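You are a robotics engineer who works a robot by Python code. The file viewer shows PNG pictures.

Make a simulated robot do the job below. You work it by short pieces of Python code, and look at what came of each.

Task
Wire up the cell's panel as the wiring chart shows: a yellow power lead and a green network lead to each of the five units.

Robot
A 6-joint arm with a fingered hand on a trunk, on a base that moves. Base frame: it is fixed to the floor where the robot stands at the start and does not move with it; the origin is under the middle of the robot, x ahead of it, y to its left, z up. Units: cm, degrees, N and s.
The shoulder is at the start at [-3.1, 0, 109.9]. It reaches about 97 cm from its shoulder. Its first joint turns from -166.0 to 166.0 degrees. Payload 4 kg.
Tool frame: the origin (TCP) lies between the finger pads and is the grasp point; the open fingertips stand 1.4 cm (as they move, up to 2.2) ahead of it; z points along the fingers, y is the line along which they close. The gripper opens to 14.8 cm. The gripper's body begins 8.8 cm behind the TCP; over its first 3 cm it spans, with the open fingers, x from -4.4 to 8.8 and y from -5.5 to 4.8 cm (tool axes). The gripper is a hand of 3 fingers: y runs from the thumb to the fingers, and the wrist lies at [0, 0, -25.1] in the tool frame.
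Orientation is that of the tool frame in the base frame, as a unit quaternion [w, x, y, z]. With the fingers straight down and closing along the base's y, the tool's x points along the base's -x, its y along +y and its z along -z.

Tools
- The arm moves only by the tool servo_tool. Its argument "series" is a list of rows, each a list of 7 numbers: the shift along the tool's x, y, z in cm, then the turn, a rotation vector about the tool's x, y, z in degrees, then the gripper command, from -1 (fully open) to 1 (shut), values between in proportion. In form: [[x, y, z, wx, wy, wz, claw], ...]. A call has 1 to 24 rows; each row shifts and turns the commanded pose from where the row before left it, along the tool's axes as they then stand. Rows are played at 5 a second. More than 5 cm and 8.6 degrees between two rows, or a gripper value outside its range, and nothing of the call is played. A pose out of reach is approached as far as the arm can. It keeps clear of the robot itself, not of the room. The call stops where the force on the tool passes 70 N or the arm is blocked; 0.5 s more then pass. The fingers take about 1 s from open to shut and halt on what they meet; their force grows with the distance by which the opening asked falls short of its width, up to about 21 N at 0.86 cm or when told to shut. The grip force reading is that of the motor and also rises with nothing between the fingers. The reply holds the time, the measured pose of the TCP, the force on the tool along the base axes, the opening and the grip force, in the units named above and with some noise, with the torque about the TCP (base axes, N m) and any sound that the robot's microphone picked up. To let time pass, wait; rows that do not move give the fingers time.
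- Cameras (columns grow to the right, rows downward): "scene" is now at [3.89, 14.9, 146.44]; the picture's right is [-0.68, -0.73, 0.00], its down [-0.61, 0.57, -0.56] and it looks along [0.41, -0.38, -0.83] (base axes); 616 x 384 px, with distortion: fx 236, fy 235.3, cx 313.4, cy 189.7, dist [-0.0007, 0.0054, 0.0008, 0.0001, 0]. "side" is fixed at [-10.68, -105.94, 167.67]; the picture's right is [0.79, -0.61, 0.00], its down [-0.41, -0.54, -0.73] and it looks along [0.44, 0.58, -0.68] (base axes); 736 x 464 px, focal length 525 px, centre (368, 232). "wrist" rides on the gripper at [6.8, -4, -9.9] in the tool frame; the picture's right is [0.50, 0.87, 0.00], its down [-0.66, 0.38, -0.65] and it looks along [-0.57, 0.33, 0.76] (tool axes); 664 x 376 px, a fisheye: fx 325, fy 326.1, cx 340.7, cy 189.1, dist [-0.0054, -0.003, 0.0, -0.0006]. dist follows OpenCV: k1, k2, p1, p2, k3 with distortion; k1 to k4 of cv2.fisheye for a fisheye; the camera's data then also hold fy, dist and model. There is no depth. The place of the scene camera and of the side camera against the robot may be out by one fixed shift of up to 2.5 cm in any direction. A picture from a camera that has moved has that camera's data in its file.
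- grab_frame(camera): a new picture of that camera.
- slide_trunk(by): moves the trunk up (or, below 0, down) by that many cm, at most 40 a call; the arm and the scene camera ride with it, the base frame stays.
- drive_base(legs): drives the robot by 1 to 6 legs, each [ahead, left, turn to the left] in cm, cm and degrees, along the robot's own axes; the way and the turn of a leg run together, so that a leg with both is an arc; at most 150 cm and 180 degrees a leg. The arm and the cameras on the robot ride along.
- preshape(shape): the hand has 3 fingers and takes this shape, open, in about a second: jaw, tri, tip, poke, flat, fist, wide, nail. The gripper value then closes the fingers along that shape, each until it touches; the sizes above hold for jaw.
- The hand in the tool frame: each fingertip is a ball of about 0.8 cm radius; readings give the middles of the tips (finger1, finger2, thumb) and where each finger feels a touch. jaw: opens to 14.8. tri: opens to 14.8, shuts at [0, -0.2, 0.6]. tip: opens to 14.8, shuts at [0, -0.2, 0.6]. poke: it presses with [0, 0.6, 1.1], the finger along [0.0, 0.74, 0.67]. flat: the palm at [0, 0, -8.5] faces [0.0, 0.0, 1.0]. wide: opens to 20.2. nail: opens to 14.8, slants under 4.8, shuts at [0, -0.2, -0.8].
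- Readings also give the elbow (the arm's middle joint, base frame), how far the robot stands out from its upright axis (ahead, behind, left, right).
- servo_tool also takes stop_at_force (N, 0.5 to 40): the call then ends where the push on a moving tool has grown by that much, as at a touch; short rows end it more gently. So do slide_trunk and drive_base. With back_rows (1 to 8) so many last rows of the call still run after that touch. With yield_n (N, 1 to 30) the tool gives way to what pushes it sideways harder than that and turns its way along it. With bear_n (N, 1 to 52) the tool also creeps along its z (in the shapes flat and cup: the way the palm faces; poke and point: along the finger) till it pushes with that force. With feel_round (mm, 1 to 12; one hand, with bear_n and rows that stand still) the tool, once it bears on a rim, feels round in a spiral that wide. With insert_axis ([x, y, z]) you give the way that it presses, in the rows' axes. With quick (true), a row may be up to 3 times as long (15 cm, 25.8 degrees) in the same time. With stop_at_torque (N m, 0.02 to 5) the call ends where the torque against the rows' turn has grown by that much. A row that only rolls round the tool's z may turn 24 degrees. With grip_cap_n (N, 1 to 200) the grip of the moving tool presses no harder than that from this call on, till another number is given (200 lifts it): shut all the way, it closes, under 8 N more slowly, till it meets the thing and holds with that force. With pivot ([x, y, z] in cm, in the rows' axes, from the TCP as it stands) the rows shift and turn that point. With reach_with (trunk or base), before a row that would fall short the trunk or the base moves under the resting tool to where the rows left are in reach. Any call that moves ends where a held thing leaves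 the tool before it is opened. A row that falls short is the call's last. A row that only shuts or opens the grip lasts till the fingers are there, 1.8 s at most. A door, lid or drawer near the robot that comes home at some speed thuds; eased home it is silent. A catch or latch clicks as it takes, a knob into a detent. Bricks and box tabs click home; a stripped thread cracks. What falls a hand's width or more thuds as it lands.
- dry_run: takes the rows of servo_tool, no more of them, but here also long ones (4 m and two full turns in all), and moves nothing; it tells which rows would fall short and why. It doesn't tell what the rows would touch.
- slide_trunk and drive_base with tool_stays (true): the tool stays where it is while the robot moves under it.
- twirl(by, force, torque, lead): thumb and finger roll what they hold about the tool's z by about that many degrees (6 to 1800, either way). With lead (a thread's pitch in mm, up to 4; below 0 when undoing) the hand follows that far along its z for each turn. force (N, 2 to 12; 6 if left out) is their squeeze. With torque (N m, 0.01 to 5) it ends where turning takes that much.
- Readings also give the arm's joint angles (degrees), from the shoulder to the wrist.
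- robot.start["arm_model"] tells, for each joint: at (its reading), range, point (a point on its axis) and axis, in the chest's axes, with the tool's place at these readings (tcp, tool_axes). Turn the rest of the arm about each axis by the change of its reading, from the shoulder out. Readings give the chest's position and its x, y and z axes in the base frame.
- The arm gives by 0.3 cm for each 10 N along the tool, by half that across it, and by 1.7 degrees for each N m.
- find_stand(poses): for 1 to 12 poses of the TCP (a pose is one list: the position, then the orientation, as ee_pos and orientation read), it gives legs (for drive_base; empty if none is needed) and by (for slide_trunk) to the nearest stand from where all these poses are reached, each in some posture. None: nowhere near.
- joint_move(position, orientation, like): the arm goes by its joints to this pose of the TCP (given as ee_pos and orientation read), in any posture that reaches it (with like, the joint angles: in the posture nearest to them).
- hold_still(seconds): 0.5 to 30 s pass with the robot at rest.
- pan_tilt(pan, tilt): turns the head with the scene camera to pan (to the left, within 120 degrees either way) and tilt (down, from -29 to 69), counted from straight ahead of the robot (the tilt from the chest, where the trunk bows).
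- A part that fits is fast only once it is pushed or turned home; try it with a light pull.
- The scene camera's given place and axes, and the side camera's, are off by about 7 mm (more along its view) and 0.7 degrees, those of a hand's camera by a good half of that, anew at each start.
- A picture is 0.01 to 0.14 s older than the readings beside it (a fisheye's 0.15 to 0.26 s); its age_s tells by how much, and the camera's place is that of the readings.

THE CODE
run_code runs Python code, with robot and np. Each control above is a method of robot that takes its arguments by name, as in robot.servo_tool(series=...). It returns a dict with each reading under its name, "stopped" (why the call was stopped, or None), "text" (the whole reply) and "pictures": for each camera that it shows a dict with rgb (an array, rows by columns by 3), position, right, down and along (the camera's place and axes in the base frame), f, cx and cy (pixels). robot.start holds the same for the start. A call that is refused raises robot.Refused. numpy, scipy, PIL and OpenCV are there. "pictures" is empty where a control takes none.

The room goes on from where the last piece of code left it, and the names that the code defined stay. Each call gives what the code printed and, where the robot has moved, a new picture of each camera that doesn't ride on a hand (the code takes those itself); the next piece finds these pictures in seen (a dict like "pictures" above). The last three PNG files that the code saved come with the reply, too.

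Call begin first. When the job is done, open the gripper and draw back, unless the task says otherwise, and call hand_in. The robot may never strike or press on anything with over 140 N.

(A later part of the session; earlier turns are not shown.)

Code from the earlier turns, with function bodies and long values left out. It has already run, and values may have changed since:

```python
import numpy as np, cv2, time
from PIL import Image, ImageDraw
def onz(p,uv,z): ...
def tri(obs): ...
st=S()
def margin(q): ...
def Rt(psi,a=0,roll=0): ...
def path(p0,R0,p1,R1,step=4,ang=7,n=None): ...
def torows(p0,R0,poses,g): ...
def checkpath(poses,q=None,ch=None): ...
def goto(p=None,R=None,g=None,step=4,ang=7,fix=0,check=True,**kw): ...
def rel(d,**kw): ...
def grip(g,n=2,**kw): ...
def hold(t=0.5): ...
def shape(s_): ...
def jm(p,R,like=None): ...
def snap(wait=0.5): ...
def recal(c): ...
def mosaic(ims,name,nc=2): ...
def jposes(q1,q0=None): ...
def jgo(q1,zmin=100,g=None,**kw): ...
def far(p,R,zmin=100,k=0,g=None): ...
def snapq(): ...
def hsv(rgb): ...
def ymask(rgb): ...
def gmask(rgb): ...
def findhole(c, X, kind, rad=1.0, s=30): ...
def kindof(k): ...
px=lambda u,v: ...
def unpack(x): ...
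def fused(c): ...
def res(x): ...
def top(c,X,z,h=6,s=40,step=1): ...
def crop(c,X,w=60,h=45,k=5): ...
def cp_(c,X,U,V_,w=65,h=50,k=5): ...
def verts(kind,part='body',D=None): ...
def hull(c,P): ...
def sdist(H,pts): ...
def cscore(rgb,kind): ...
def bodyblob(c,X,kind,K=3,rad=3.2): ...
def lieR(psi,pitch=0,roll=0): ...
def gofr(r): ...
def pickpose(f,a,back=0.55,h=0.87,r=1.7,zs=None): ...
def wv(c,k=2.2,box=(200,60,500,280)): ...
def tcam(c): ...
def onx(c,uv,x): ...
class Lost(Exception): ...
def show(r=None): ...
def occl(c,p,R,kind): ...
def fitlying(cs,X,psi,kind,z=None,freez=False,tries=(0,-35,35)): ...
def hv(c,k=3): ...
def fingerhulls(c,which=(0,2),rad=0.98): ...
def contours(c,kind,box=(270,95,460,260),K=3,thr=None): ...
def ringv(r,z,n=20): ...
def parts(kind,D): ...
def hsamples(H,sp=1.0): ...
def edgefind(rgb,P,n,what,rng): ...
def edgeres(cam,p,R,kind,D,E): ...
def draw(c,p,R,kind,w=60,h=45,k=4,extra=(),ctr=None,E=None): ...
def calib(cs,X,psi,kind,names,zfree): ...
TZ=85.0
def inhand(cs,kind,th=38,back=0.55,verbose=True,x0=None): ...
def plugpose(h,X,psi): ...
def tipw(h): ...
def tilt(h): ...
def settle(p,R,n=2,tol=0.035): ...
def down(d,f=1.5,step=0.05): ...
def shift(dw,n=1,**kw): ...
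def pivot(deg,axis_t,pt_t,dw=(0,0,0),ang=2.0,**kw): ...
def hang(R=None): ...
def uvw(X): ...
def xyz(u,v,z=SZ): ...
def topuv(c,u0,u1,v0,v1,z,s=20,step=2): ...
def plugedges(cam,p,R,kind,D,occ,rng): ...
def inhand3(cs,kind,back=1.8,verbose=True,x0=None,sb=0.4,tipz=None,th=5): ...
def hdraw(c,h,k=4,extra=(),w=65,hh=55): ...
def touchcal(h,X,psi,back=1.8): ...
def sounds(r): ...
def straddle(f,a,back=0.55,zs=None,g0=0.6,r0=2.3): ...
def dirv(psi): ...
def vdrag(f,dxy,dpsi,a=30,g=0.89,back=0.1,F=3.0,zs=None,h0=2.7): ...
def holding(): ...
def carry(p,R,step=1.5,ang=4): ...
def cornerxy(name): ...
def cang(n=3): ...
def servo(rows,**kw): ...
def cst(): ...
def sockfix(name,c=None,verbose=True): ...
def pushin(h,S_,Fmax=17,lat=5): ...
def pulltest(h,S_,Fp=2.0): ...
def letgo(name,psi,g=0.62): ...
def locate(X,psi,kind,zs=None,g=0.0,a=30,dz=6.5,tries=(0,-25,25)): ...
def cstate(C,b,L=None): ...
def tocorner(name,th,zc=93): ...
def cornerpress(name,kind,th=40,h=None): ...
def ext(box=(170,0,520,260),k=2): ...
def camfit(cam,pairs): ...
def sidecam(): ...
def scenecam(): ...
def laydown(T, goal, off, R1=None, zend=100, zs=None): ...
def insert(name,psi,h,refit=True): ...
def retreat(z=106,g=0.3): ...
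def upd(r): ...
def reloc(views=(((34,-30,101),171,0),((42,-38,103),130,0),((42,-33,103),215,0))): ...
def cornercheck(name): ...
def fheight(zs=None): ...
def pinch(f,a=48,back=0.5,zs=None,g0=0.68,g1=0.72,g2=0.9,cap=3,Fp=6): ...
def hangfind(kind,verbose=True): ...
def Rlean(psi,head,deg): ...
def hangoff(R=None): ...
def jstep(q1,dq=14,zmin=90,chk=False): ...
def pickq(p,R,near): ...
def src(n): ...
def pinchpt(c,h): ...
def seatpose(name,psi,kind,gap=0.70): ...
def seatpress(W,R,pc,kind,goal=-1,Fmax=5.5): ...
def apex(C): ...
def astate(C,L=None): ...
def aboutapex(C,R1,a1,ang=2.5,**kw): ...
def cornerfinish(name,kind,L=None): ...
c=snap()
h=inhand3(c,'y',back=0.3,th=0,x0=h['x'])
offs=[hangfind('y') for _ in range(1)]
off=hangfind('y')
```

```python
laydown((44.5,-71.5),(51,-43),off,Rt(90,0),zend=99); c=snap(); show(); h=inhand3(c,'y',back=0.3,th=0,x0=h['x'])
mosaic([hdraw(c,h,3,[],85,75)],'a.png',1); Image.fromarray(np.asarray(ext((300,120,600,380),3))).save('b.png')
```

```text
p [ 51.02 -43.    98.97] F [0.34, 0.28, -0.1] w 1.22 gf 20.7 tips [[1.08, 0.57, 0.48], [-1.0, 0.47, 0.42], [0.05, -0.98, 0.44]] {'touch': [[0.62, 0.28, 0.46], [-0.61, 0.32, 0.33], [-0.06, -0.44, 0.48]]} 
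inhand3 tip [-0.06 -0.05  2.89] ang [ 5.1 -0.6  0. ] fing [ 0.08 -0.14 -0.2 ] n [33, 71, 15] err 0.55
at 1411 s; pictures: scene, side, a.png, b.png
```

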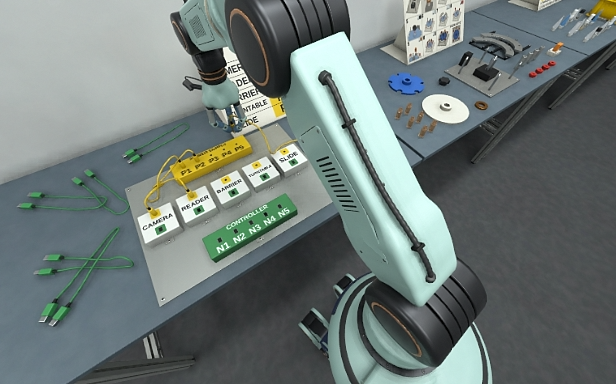

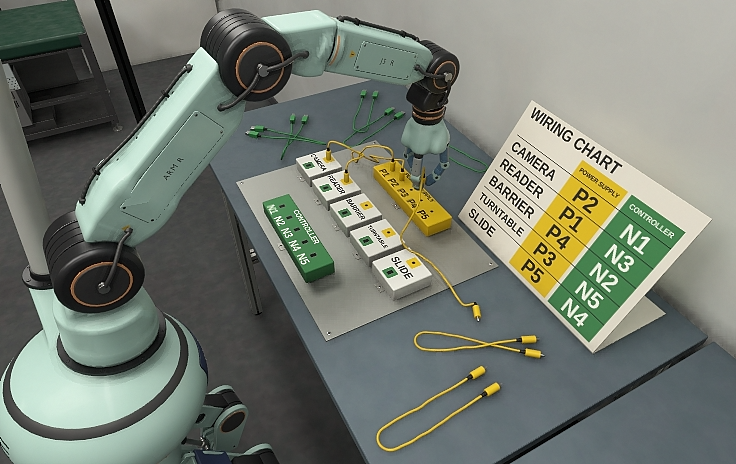

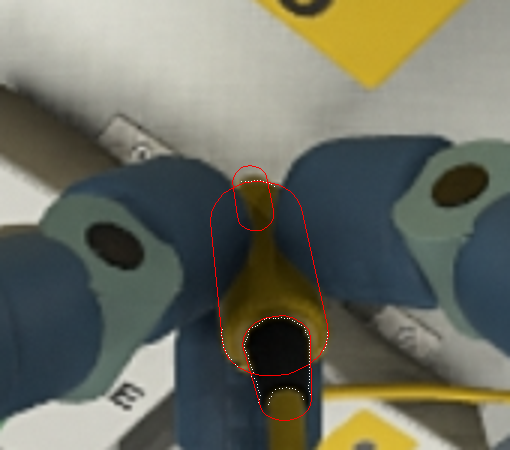

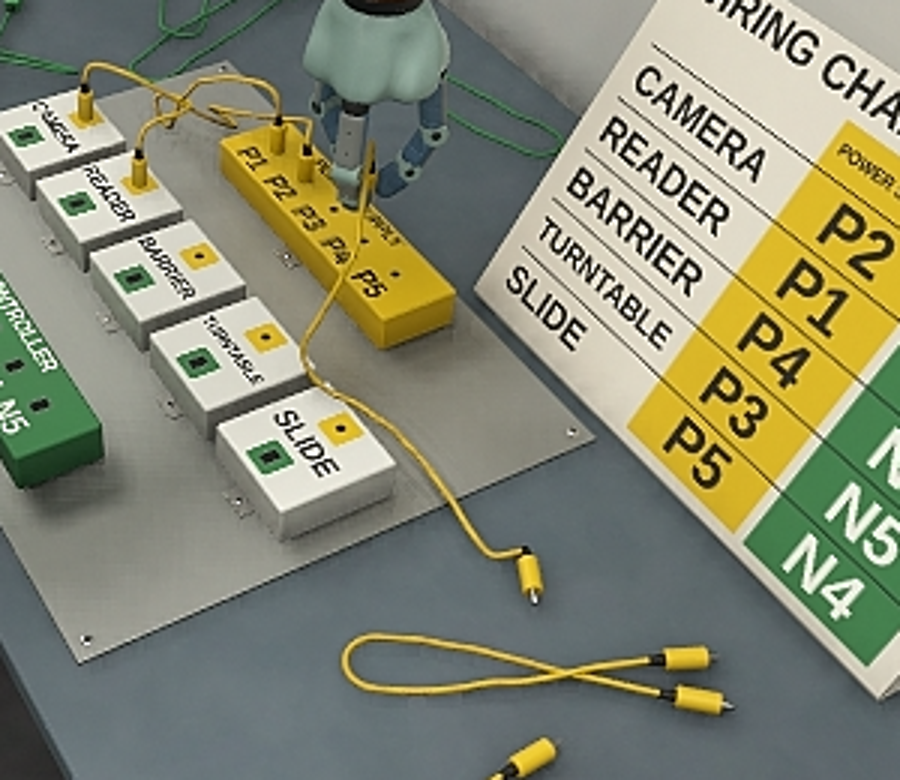

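```python
if insert('P4',90,h): retreat()
Image.fromarray(np.asarray(ext((300,120,600,380),3))).save('b.png')
```

```text
socket seen off by [-0.04  0.02  0.  ]
first contact [-0.04 -0.07 -0.31] [-0.37, -0.35, -0.08]
[(-0.37, 1.9), (-0.37, 2.1), (-0.43, 3.3), (-0.48, 5.1), (-0.6, 5.5), (-0.6, 6.0), (-0.66, 7.4), (-0.77, 8.4), (-0.77, 9.3), (-0.77, 10.4), (-0.88, 11.5), (-1.05, 9.5), (-1.17, 9.2), (-1.28, 11.1), (-1.28, 11.5), (-1.22, 13.5)] F [-1.63, -0.87, 13.52] ['snap']
pull [-0.33, -0.63, -4.43] rise 0.17
retreat [ 55.15 -39.03 105.93] [-0.14, -0.19, 0.37]
at 1453 s; pictures: scene, side, a.png, b.png
```

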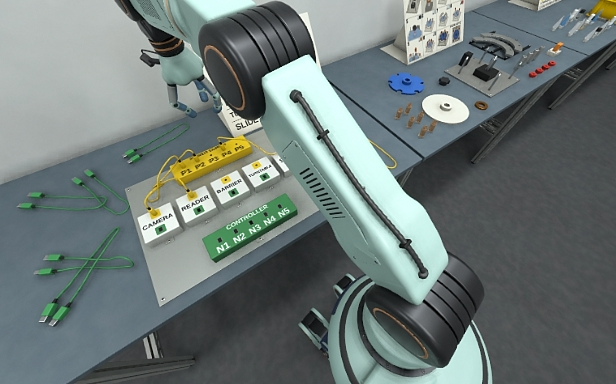

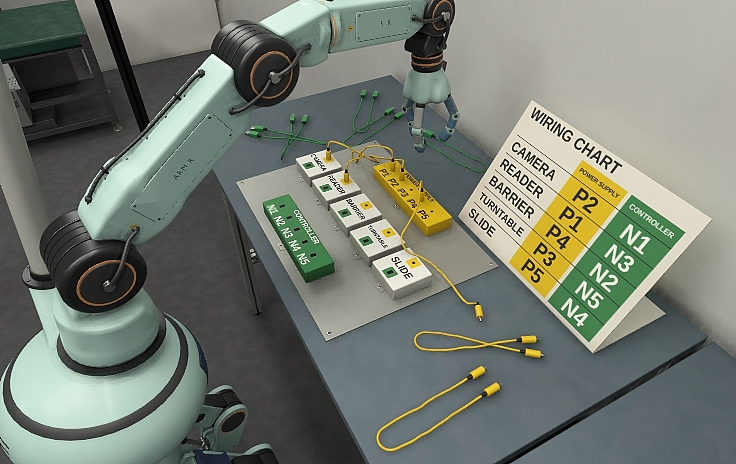

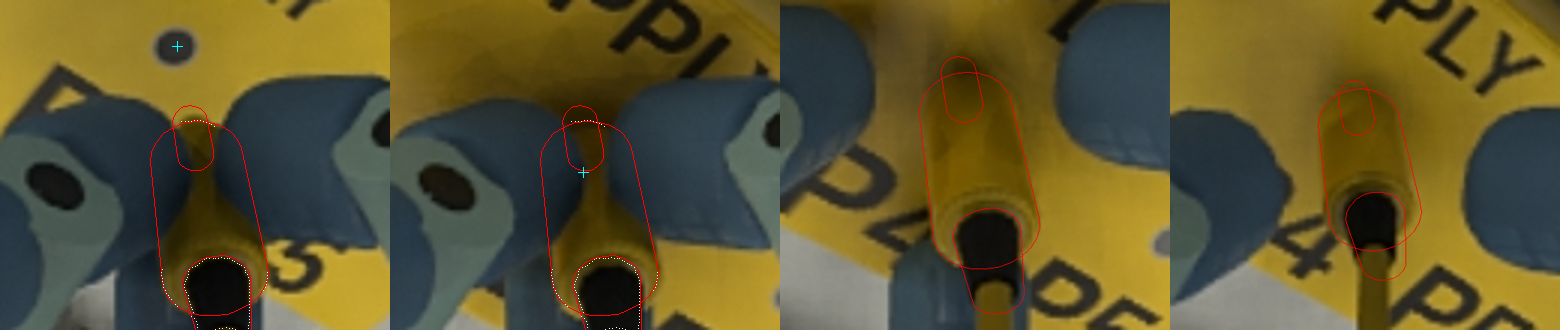

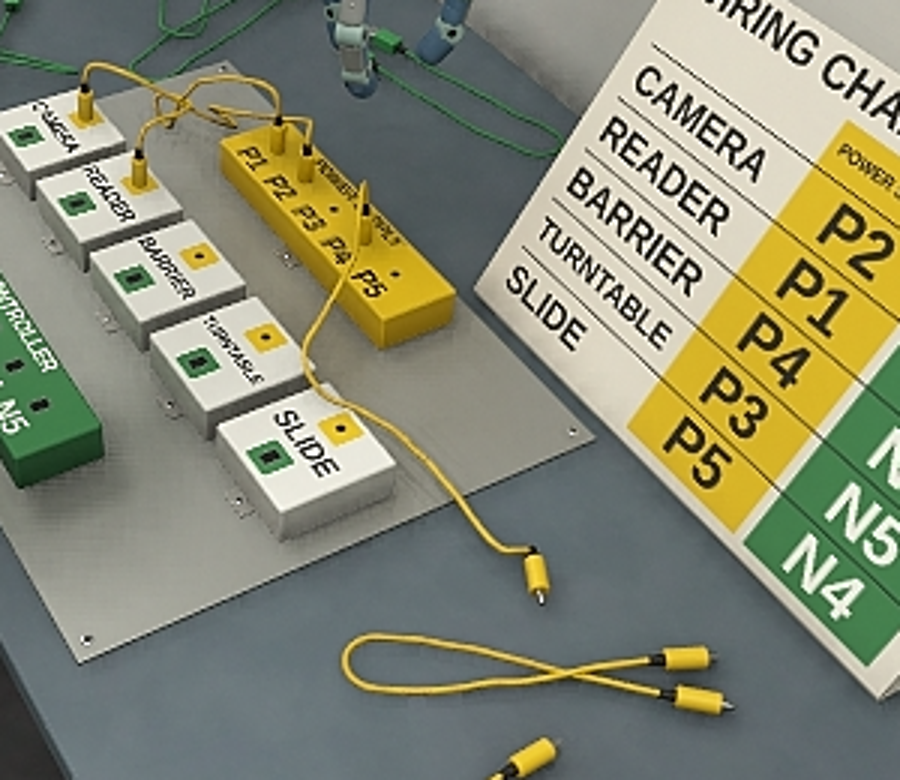

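```python
X=onz(sidecam(),np.array([479,312.]),TZ+0.65)[0]; print(X)
goto((46,-54,108),Rt(120,0)); far((X[0],X[1],100),Rt(-118,20),zmin=98,g=-0.3); print(st.q)
f,c=locate(X,-118,'y',g=-0.3); print(st.q)
mosaic([top(c,f['p']+[0,2,0],TZ+0.5,8,40,2)],'a.png',1)
```

```text
[ 44.44 -68.86  85.65]
[ 21.7  38.4   0.   65.4 -17.9  71.3 -77.7]
plug [  44.44  -68.42 -126.93] err 0.22 0.53
[ 17.8  46.    0.   68.1 -29.3  66.2 -65.9]
at 1460 s; pictures: scene, side, a.png
```

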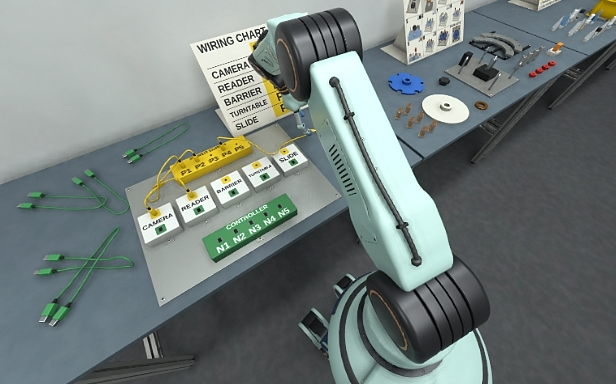

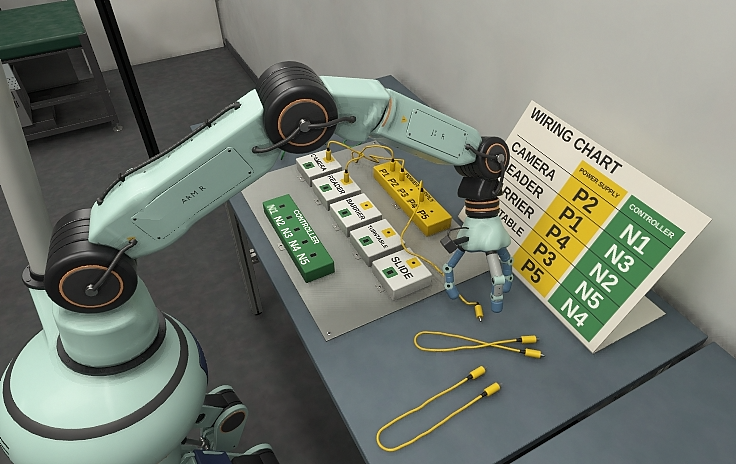

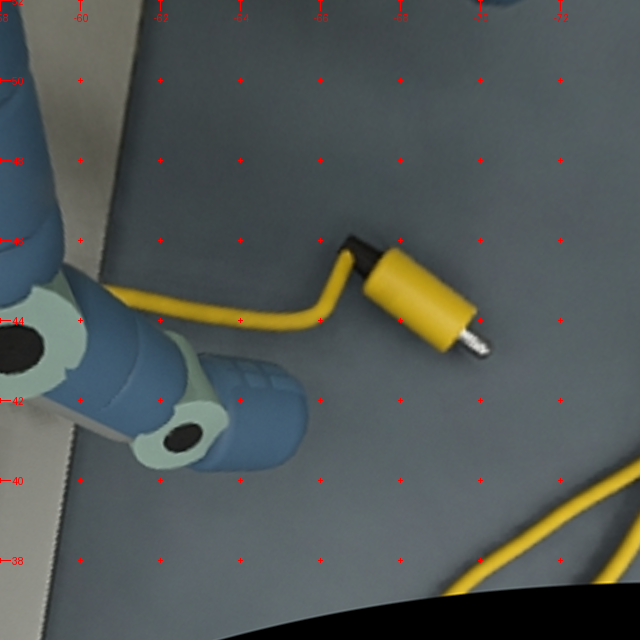

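```python
lib=r'''
def apexpress(name,kind,psi0=None,a0=45,Fmax=7,L=None):
    C,psi=cornerxy(name); psi0=psi if psi0 is None else psi0; dp=((psi0-psi+180)%360-180); L=[] if L is None else L
    ye=0.55 if kind=='y' else 0.45
    try:
        R=Rt(psi+dp,a0); carry(C-R@np.array([0,2.9,2.3]),R,0.8,3)
        c=snap(); h=inhand(c,kind,40); L.append(hdraw(c,h,2,[C],85,75))
        R=Rt(psi+dp*0.5,a0-3); goto(C-R@np.array([0,2.1,1.25]),R,step=0.4,ang=2.5); settle(C-R@np.array([0,2.1,1.25]),R,1,0.06)
        for a,y,z in((38,1.5,0.8),(30,1.15,0.55),(22,0.9,0.4),(12,0.7,0.35),(0,ye,0.35)):
            aboutapex(C,Rt(psi,a),(0,y,z)); c,F=astate(C,L)
            if not holding(): raise Lost('lost at apex')
            if np.linalg.norm(F)>Fmax: raise Exception('force at apex')
    except Exception:
        mosaic(L,'a.png',3); raise
    return cornerfinish(name,kind,L)
'''
open('lib38.py','w').write(lib); exec(lib)
L=vdrag(f,(1.8,-0.3),62,a=30); print(st.q)
f,c=locate((46.3,-68.7),-65,'y',g=-0.4,a=36); print(st.q)
mosaic([top(c,f['p']+[0,2,0],TZ+0.5,8,40,2)],'a.png',1); mosaic(L,'b.png',2)
```

```text
p [ 44.45 -68.56  87.21] F [-0.01, -0.19, 3.58] w 0.82 gf 0.0 tips [[1.12, 0.63, 0.51], [-0.97, 0.59, 0.56], [0.02, -1.21, 0.55]] {'touch': [[0.5, 0.79, 0.81], [-0.52, 0.87, 0.87], None]} 
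finger height 1.43
p [ 46.5  -68.82  87.2 ] F [0.12, -0.2, 2.34] w 0.75 gf 0.1 tips [[1.0, 0.58, 0.56], [-1.02, 0.53, 0.53], [0.02, -1.21, 0.55]] {'touch': [[0.53, 0.75, 0.94], [-0.59, 0.78, 1.0], None]} 
[  20.4   34.7    0.    92.5  -39.2   28.5 -102.7]
plug [  47.94  -65.83 -140.07] err 0.63 3.29
[ 18.8  33.2   0.   97.2 -57.6  26.6 -83.6]
at 1480 s; pictures: scene, side, a.png, b.png
```

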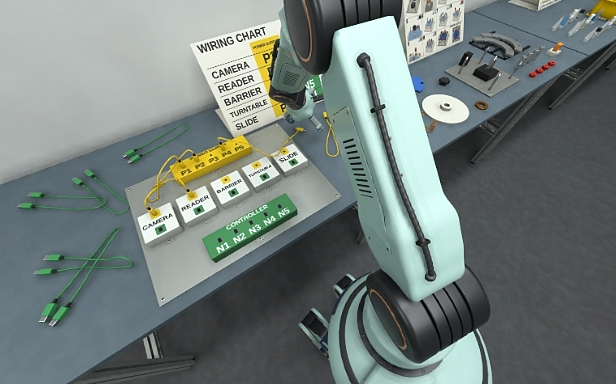

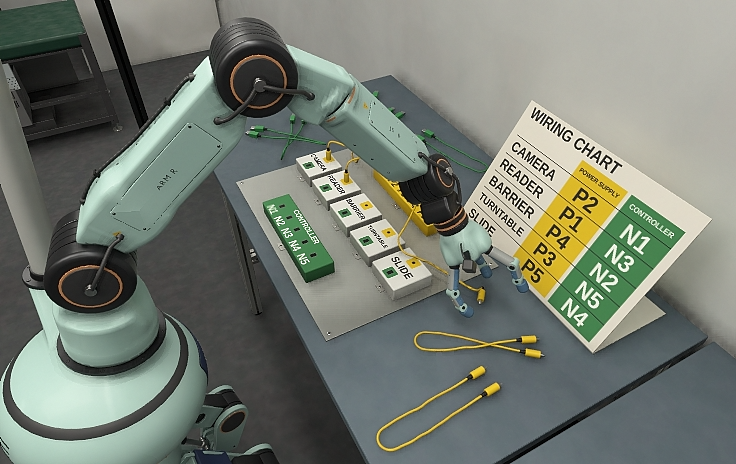

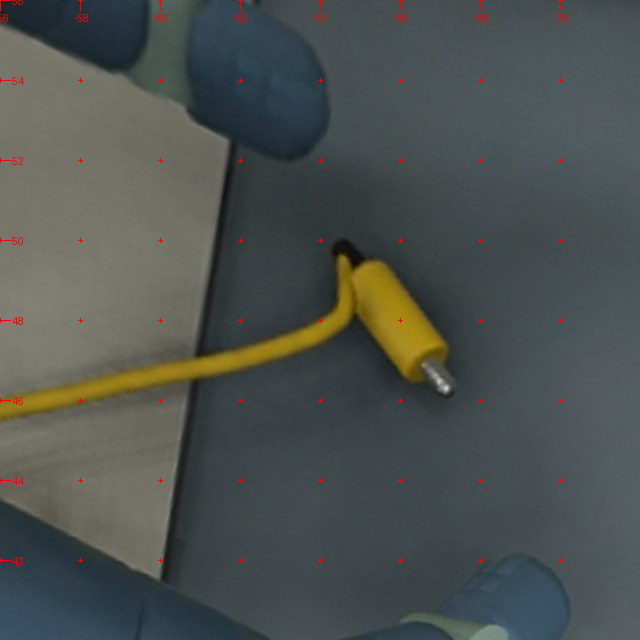

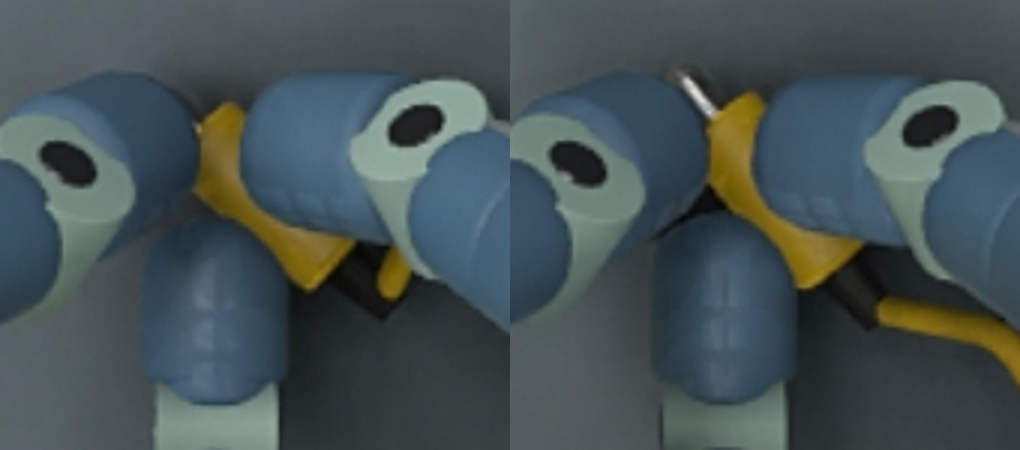

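```python
a_,b_=sidecam(),scenecam()
TL,e=tri([(a_,np.array([531.5,100.5])),(b_,np.array([190.3,43.3]))]); print('chart top-left',TL,e)
BL=onz(a_,np.array([458.5,217.]),TZ)[0]; BR=onz(a_,np.array([593,352.]),TZ)[0]; print(BL,BR)
CHN=np.cross(BR-BL,TL-BL); CHN/=np.linalg.norm(CHN); CHN*=-np.sign(CHN[0]); CH0=BL; print(CHN)
f=dict(p=np.array([47.95,-65.95,TZ+0.65]),psi=-147,kind='y')
R=Rt(-147,24); print('wrist clearance',(f['p']+[0,0,1.5]-25.1*R[:,2]-CH0)@CHN)
```

```text
chart top-left [ 75.56 -48.67 111.63] [0.08 0.08]
[ 61.3  -46.05  85.  ] [ 54.75 -87.55  85.  ]
[-0.87  0.14  0.48]
wrist clearance 14.176046448758093
at 1480 s; pictures: none, as the robot has not moved
```

```python
goto((48,-66,TZ+6),Rt(-147,24),g=0.6)
L=vdrag(f,(3.8,-0.3),80,a=24); print(st.q)
f,c=locate((51.3,-66.2),-67,'y',g=0.0,a=36); print(st.q)
mosaic([top(c,f['p']+[0,2,0],TZ+0.5,8,40,2)],'a.png',1); mosaic(L,'b.png',2)
```

```text
p [ 47.76 -66.    87.21] F [0.26, 0.03, 3.22] w 0.7 gf 0.0 tips [[0.96, 0.5, 0.57], [-0.92, 0.65, 0.78], [0.05, -1.21, 0.56]] {'touch': [[0.4, 0.74, 1.0], [-0.52, 0.74, 1.1], None]} 
finger height 1.44
p [ 51.99 -66.5   87.26] F [-0.66, 0.21, 2.39] w 0.81 gf 0.0 tips [[0.96, 0.5, 0.57], [-0.99, 0.64, 0.69], [0.05, -1.21, 0.56]] {'touch': [[0.43, 0.68, 0.92], [-0.42, 0.83, 0.9], None]} 
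[  18.    41.8    0.    75.1  -22.9   41.4 -114.7]
plug [ 52.08 -65.82 -92.96] err 0.12 0.37
[ 14.2  38.6   0.   85.9 -50.3  34.7 -87.7]
at 1503 s; pictures: scene, side, a.png, b.png
```

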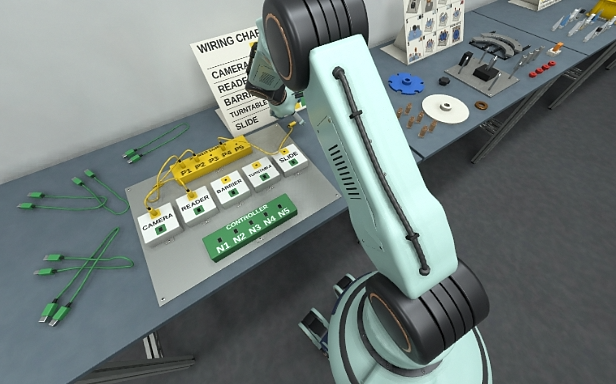

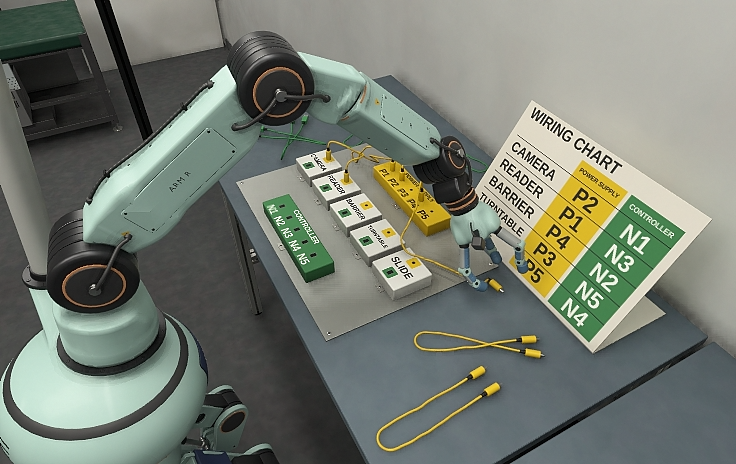

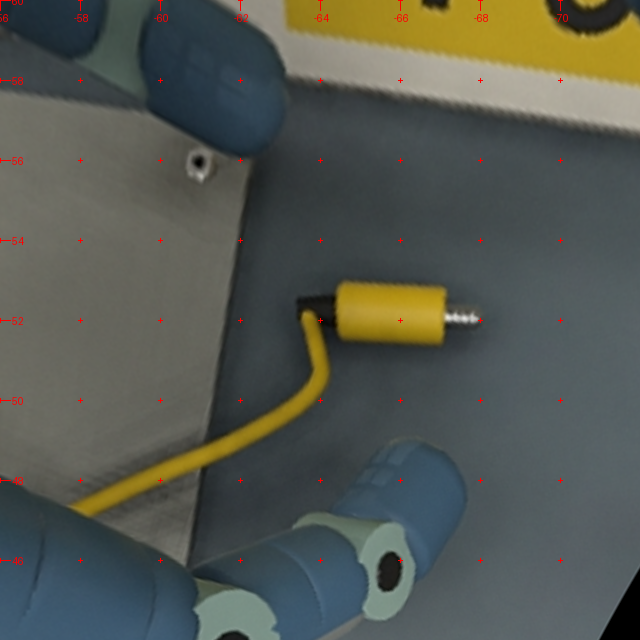

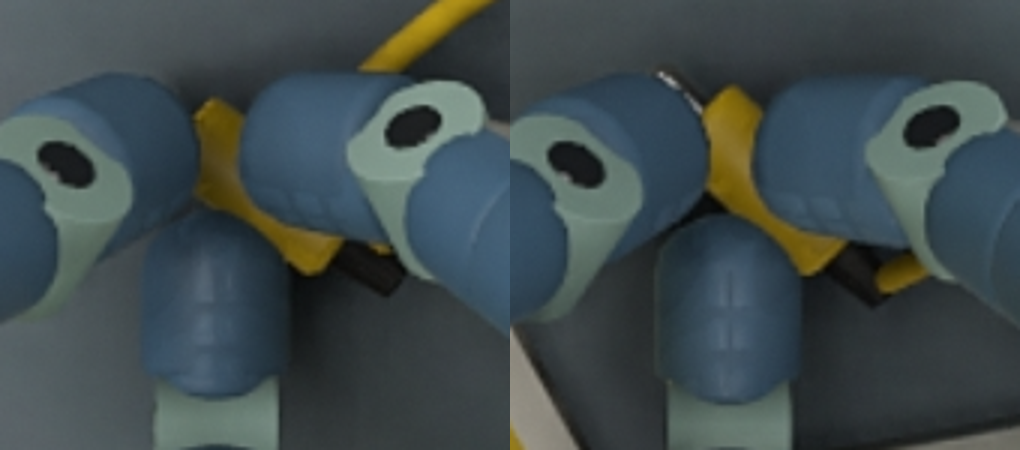

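```python
f['psi']=-89; c=pinch(f,46,back=0.35); h=inhand(c,'y',46); L=[hdraw(c,h,2,[],85,75)]
carry(st.p+[0,0,4.5],st.R,0.7,3)
h=apexpress('SLI_BR','y',-72,L=L); Image.fromarray(np.asarray(ext((330,150,560,350),4))).save('b.png')
```

```text
touch dz -0.05 0 [[1.31, 1.27, 1.52], [-1.42, 1.33, 1.48], None]
pressed 1 height 0.86 [-0.05, -0.18, 4.3] [[1.4, 1.34, 1.38], [-1.55, 1.42, 1.32], None]
closed, height 0.84
p [ 51.99 -65.73  86.69] F [0.22, 0.2, 0.29] w 1.93 gf 3.1 tips [[1.33, 0.74, 0.44], [-1.4, 0.73, 0.46], [0.01, -1.38, 0.55]] {'touch': [[0.73, 0.64, 0.61], [-0.64, 0.85, 0.37], None]} 
contact angle 3.9710232879482468
p [ 51.99 -65.81  88.31] F [-0.03, -0.01, 0.14] w 1.93 gf 3.1 tips [[1.33, 0.74, 0.44], [-1.4, 0.73, 0.46], [0.01, -1.38, 0.55]] {'touch': [[0.64, 0.51, 0.65], [-0.73, 0.92, 0.35], None]} 
inhand tip [ 0.77 -0.8   2.24] ang [46.2 18.3 -0. ] fing [-0.03 -0.23 -0.24] n [82, 34, 0] err 0.18
inhand tip [ 0.08 -0.34  2.81] ang [31.   1.6  0. ] fing [ 0.   -0.34 -0.31] n [80, 37, 2] err 0.20
apex [0.09 1.46 0.83] Ftool [-0.03 -1.06 -0.81] [True, True, False] 1.86 tips [1.25 0.59 0.54] [ 0.01 -1.38  0.55]
apex [-0.06  1.12  0.52] Ftool [-0.03 -0.71 -0.39] [True, True, False] 1.81 tips [1.25 0.59 0.54] [ 0.01 -1.38  0.55]
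apex [0.05 0.98 0.48] Ftool [-0.23 -0.28  0.04] [True, True, False] 1.72 tips [1.28 0.59 0.47] [-0.07 -1.34  0.47]
apex [-0.    0.59  0.25] Ftool [ 0.51 -0.74  0.36] [True, True, True] 1.54 tips [1.23 0.63 0.5 ] [ 0.01 -1.4   0.5 ]
apex [-0.05  0.55  0.39] Ftool [-0.52 -1.36 -0.04] [True, True, True] 1.52 tips [1.1  0.5  0.41] [ 0.01 -1.4   0.5 ]
out -0.01 side -0.05 z 3.32 Fb 2.0 Fz -0.2 [True, True, True] 1.51
out 0.09 side -0.02 z 2.45 Fb 0.5 Fz -0.4 [True, True, True] 1.43
p [ 42.76 -59.2   94.21] F [-0.26, 0.57, -0.16] w 1.41 gf 21.4 tips [[1.09, 0.51, 0.41], [-1.04, 0.51, 0.4], [-0.02, -1.12, 0.34]] {'touch': [[0.66, 0.25, 0.34], [-0.57, 0.3, 0.47], [0.01, -0.55, 0.38]]} 
inhand3 tip [ 0.4  -0.22  2.79] ang [ 6.6  9.3 -0. ] fing [ 0.01 -0.09 -0.19] n [27, 65, 0] err 0.49
at 1558 s; pictures: scene, side, a.png, b.png
```

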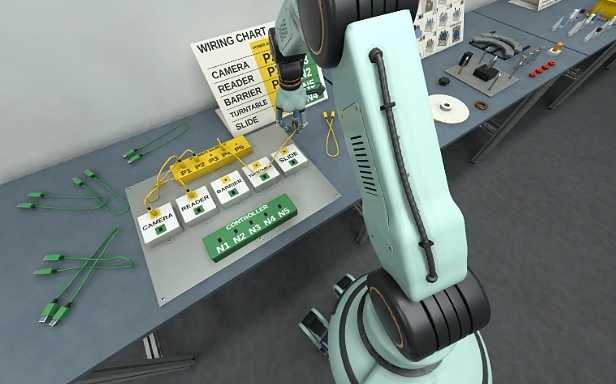

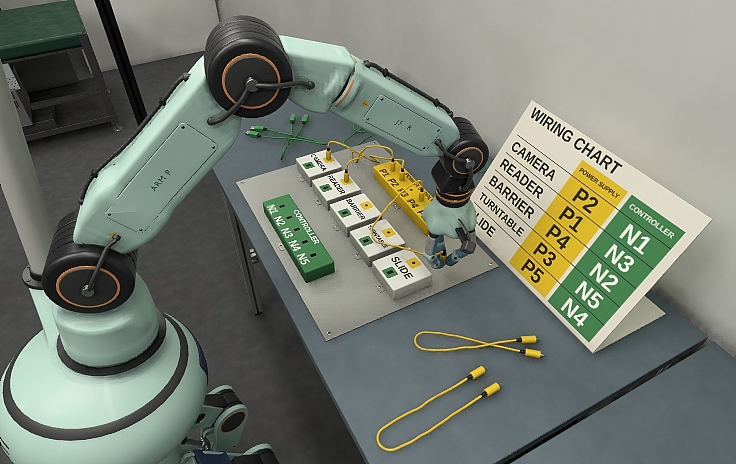

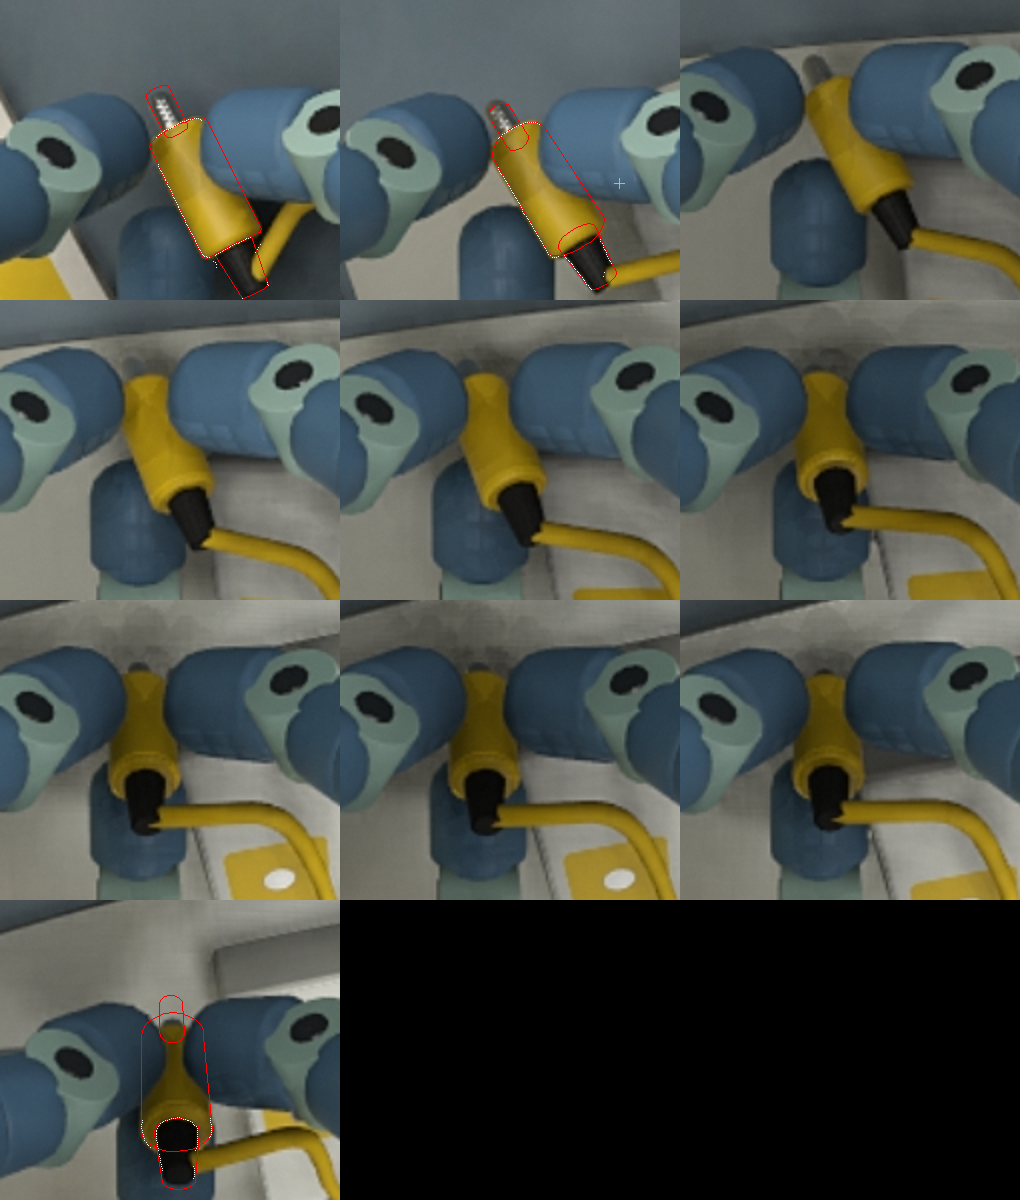

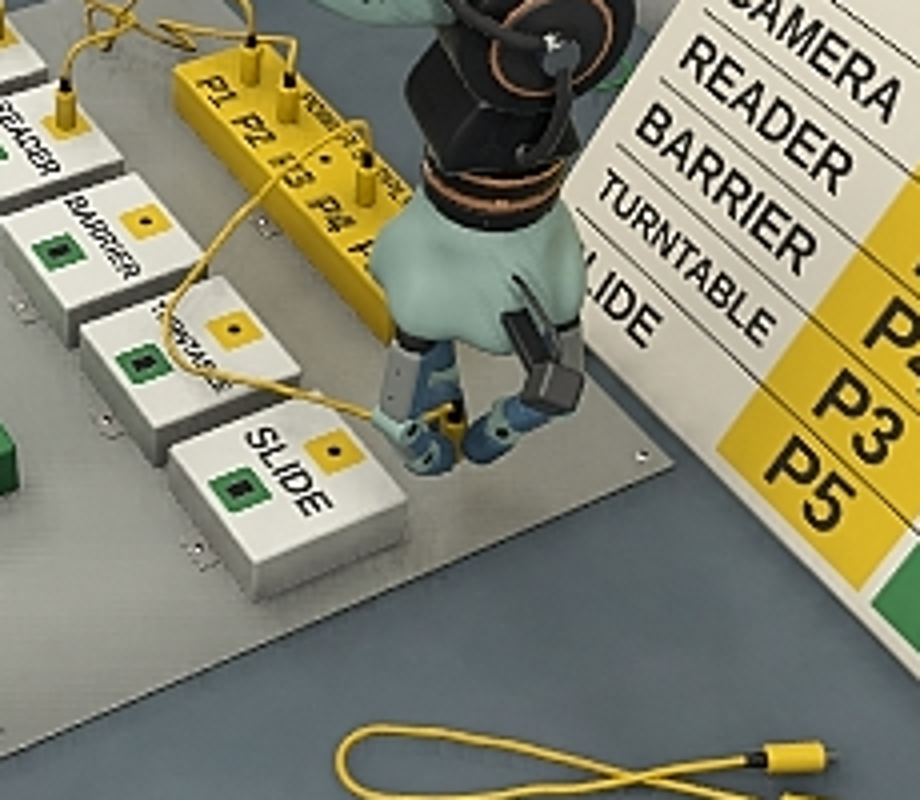

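```python
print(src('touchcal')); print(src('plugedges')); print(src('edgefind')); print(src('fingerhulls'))
c=snap(); L=[]
for x0 in (np.zeros(6),np.r_[0,0,-0.3,0,0,0.],np.r_[0,0,0.3,0,0,0.]):
    hh=inhand3(c,'y',back=0.3,th=0,x0=x0); L.append(hdraw(c,hh,5,[],45,55))
mosaic(L,'a.png',3)
```

```text
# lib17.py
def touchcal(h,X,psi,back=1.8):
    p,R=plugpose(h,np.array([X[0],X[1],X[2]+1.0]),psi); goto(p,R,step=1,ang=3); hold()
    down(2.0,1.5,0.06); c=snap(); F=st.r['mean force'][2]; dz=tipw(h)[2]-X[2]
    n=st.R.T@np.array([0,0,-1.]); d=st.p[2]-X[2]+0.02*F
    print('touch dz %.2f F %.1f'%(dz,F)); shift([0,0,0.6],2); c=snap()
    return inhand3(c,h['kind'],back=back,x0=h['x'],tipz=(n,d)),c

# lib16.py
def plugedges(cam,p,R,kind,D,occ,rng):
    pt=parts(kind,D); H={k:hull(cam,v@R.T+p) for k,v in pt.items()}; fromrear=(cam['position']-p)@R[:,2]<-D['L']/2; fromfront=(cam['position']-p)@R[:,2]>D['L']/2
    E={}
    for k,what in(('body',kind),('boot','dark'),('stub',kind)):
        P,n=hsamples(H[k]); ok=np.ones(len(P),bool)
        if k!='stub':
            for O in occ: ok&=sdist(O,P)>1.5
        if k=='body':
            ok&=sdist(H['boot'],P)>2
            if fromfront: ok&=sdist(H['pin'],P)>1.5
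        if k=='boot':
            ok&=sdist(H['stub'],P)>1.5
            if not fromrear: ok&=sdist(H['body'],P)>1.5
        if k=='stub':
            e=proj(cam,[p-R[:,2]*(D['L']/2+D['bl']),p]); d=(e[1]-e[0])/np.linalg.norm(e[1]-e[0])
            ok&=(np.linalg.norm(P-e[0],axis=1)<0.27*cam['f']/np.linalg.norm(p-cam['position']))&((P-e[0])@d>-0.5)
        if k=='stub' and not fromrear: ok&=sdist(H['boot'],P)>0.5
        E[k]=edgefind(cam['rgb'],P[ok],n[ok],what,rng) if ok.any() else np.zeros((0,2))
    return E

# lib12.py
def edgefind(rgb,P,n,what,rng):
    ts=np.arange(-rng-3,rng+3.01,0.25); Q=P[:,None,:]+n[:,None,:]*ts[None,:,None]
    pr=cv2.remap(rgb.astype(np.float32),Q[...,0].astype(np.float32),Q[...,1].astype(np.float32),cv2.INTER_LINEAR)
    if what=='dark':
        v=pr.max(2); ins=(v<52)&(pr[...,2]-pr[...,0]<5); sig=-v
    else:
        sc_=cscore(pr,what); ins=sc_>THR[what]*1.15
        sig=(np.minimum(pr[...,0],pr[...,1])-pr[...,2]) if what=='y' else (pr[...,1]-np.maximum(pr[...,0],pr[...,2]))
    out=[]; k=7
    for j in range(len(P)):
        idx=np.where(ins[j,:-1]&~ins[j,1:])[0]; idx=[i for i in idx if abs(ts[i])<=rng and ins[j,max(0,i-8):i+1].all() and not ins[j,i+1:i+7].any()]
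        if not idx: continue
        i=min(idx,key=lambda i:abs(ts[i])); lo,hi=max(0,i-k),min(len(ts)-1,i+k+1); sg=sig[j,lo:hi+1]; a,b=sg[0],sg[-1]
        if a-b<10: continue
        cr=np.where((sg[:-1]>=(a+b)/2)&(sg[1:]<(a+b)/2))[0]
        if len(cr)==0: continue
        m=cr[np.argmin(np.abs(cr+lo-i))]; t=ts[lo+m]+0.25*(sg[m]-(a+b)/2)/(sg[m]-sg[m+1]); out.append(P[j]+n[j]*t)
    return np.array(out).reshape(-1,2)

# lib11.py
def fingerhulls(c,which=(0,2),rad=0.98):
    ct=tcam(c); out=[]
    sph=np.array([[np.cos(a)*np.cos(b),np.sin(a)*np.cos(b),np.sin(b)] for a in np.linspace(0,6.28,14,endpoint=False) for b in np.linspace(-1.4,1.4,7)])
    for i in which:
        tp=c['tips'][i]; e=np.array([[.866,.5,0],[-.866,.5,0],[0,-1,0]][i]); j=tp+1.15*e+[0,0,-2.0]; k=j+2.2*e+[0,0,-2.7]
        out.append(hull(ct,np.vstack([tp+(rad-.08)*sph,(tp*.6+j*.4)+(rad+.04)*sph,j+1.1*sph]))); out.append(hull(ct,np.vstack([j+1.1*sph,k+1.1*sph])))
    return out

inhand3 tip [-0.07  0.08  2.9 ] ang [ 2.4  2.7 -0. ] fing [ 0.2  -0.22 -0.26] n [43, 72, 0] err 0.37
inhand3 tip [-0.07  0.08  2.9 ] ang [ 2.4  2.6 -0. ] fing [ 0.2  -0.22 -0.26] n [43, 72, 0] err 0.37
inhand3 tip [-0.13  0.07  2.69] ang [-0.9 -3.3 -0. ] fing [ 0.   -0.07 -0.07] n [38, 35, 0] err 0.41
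at 1558 s; pictures: scene, side, a.png
```

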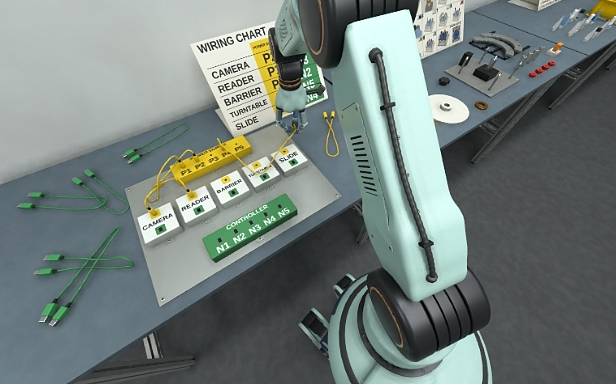

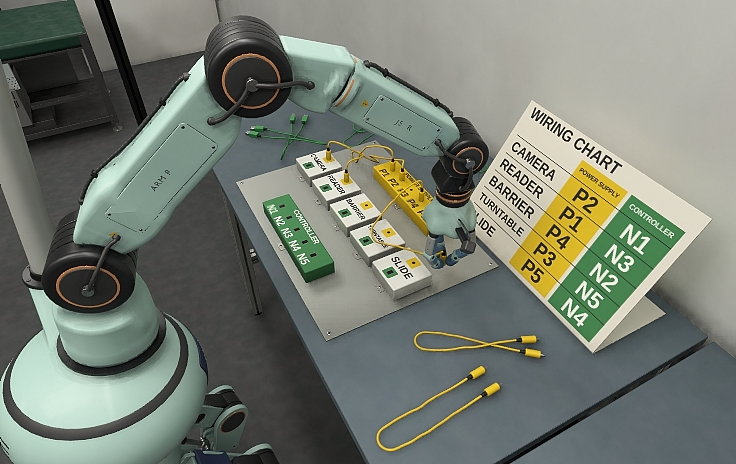

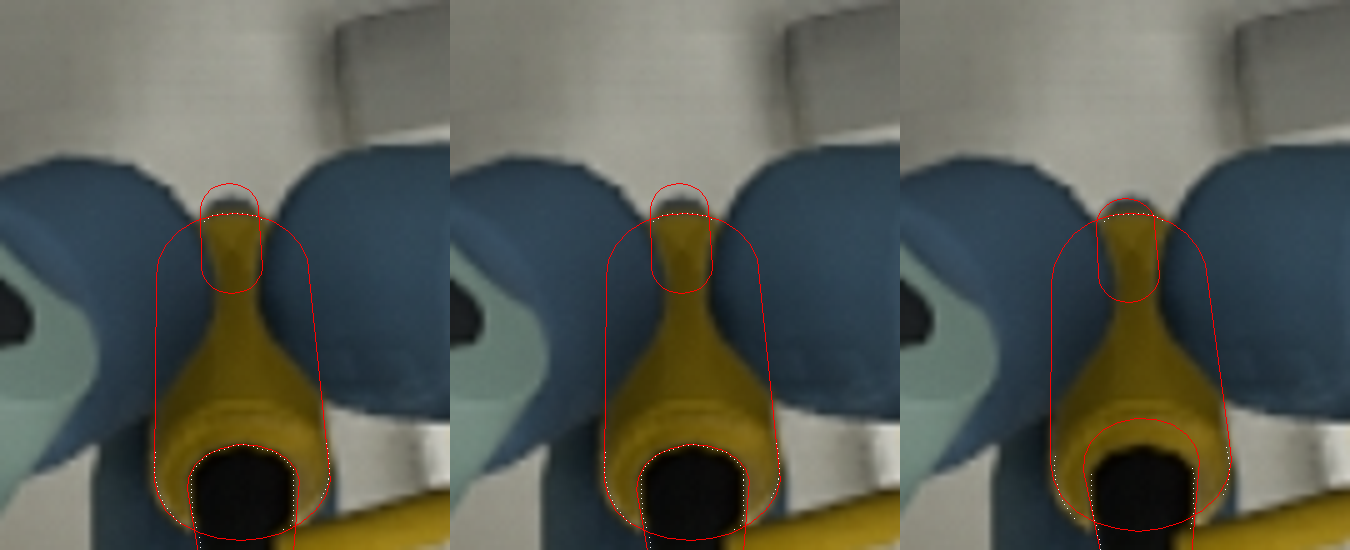

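```python
s=open('lib37.py').read().replace("h=inhand3(c,kind,back=0.3,th=0)","h=inhand3(c,kind,back=0.3,th=0,x0=np.zeros(6))"); open('lib37.py','w').write(s); exec(s)
h=inhand3(c,'y',back=0.3,th=0,x0=np.zeros(6))
carry((44,-52,112),Rt(-75,0),1.5,4); carry((46,-36,120),Rt(-100,0),1.5,4); carry((48,-20,110),Rt(-110,0),1.5,4); I=[ext((280,60,540,330),2)]
carry((47,-26,101),Rt(-110,0),1.5,4); carry((45,-32,97),Rt(-110,0),1.5,4); I.append(ext((280,60,540,330),2)); mosaic(I,'b.png',2)
c=snap(); h=inhand3(c,'y',back=0.3,th=0,x0=h['x']); Image.fromarray(c['rgb']).resize((1328,752)).save('a.png')
```

```text
inhand3 tip [-0.07  0.08  2.9 ] ang [ 2.4  2.7 -0. ] fing [ 0.2  -0.22 -0.26] n [43, 72, 0] err 0.37
inhand3 tip [-0.14  0.08  2.9 ] ang [2.3 1.3 0. ] fing [ 0.17 -0.24 -0.25] n [37, 69, 0] err 0.36
at 1572 s; pictures: scene, side, b.png, a.png
```

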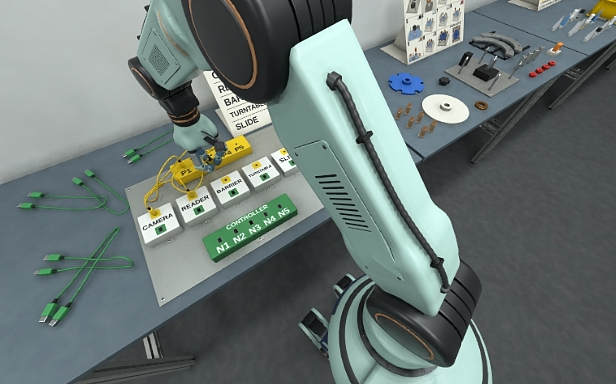

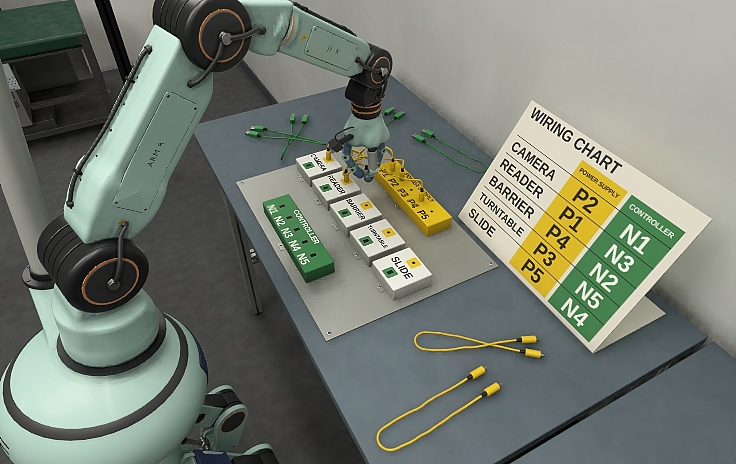

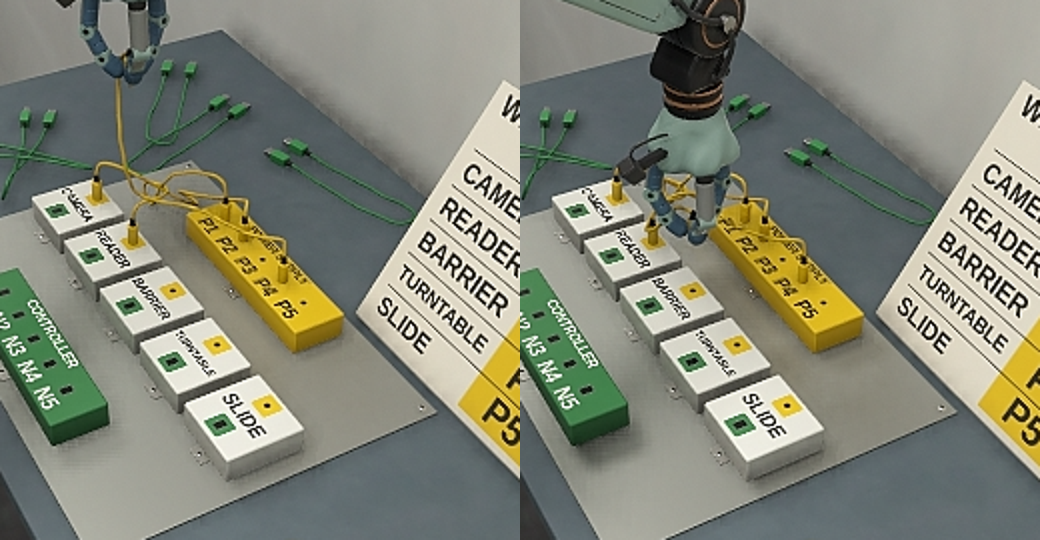

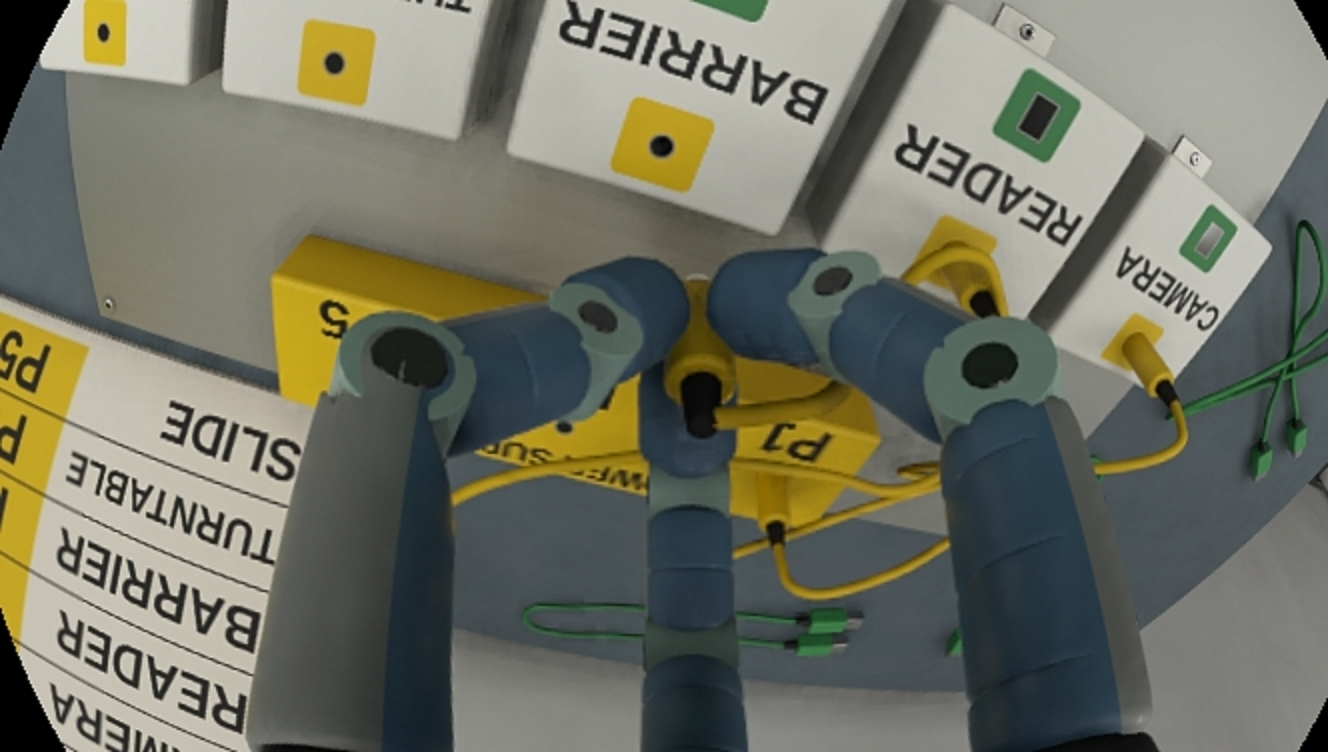

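```python
if insert('BARy',-110,h): retreat()
c=snap(); Image.fromarray(np.asarray(ext((280,100,540,330),4))).save('b.png')
```

```text
socket seen off by [0.1  0.03 0.  ]
first contact [ 0.11  0.07 -0.42] [-0.38, -2.03, 0.1]
heard snap
[(-0.47, 2.1), (-0.57, 3.3), (-0.56, 3.9), (-0.71, 5.6), (-0.71, 5.7), (-0.8, 7.2), (-0.85, 8.5), (-0.89, 10.0), (-0.94, 10.5), (-0.99, 11.0), (-1.13, 8.7), (-1.32, 8.8), (-1.41, 9.9), (-1.36, 10.7), (-1.36, 12.9)] F [-0.98, -0.86, 12.88] ['snap']
pull [-0.28, -0.39, -2.36] rise 0.14
retreat [ 44.02 -33.13 105.99] [-0.26, -0.26, 0.03]
at 1613 s; pictures: scene, side, a.png, b.png
```

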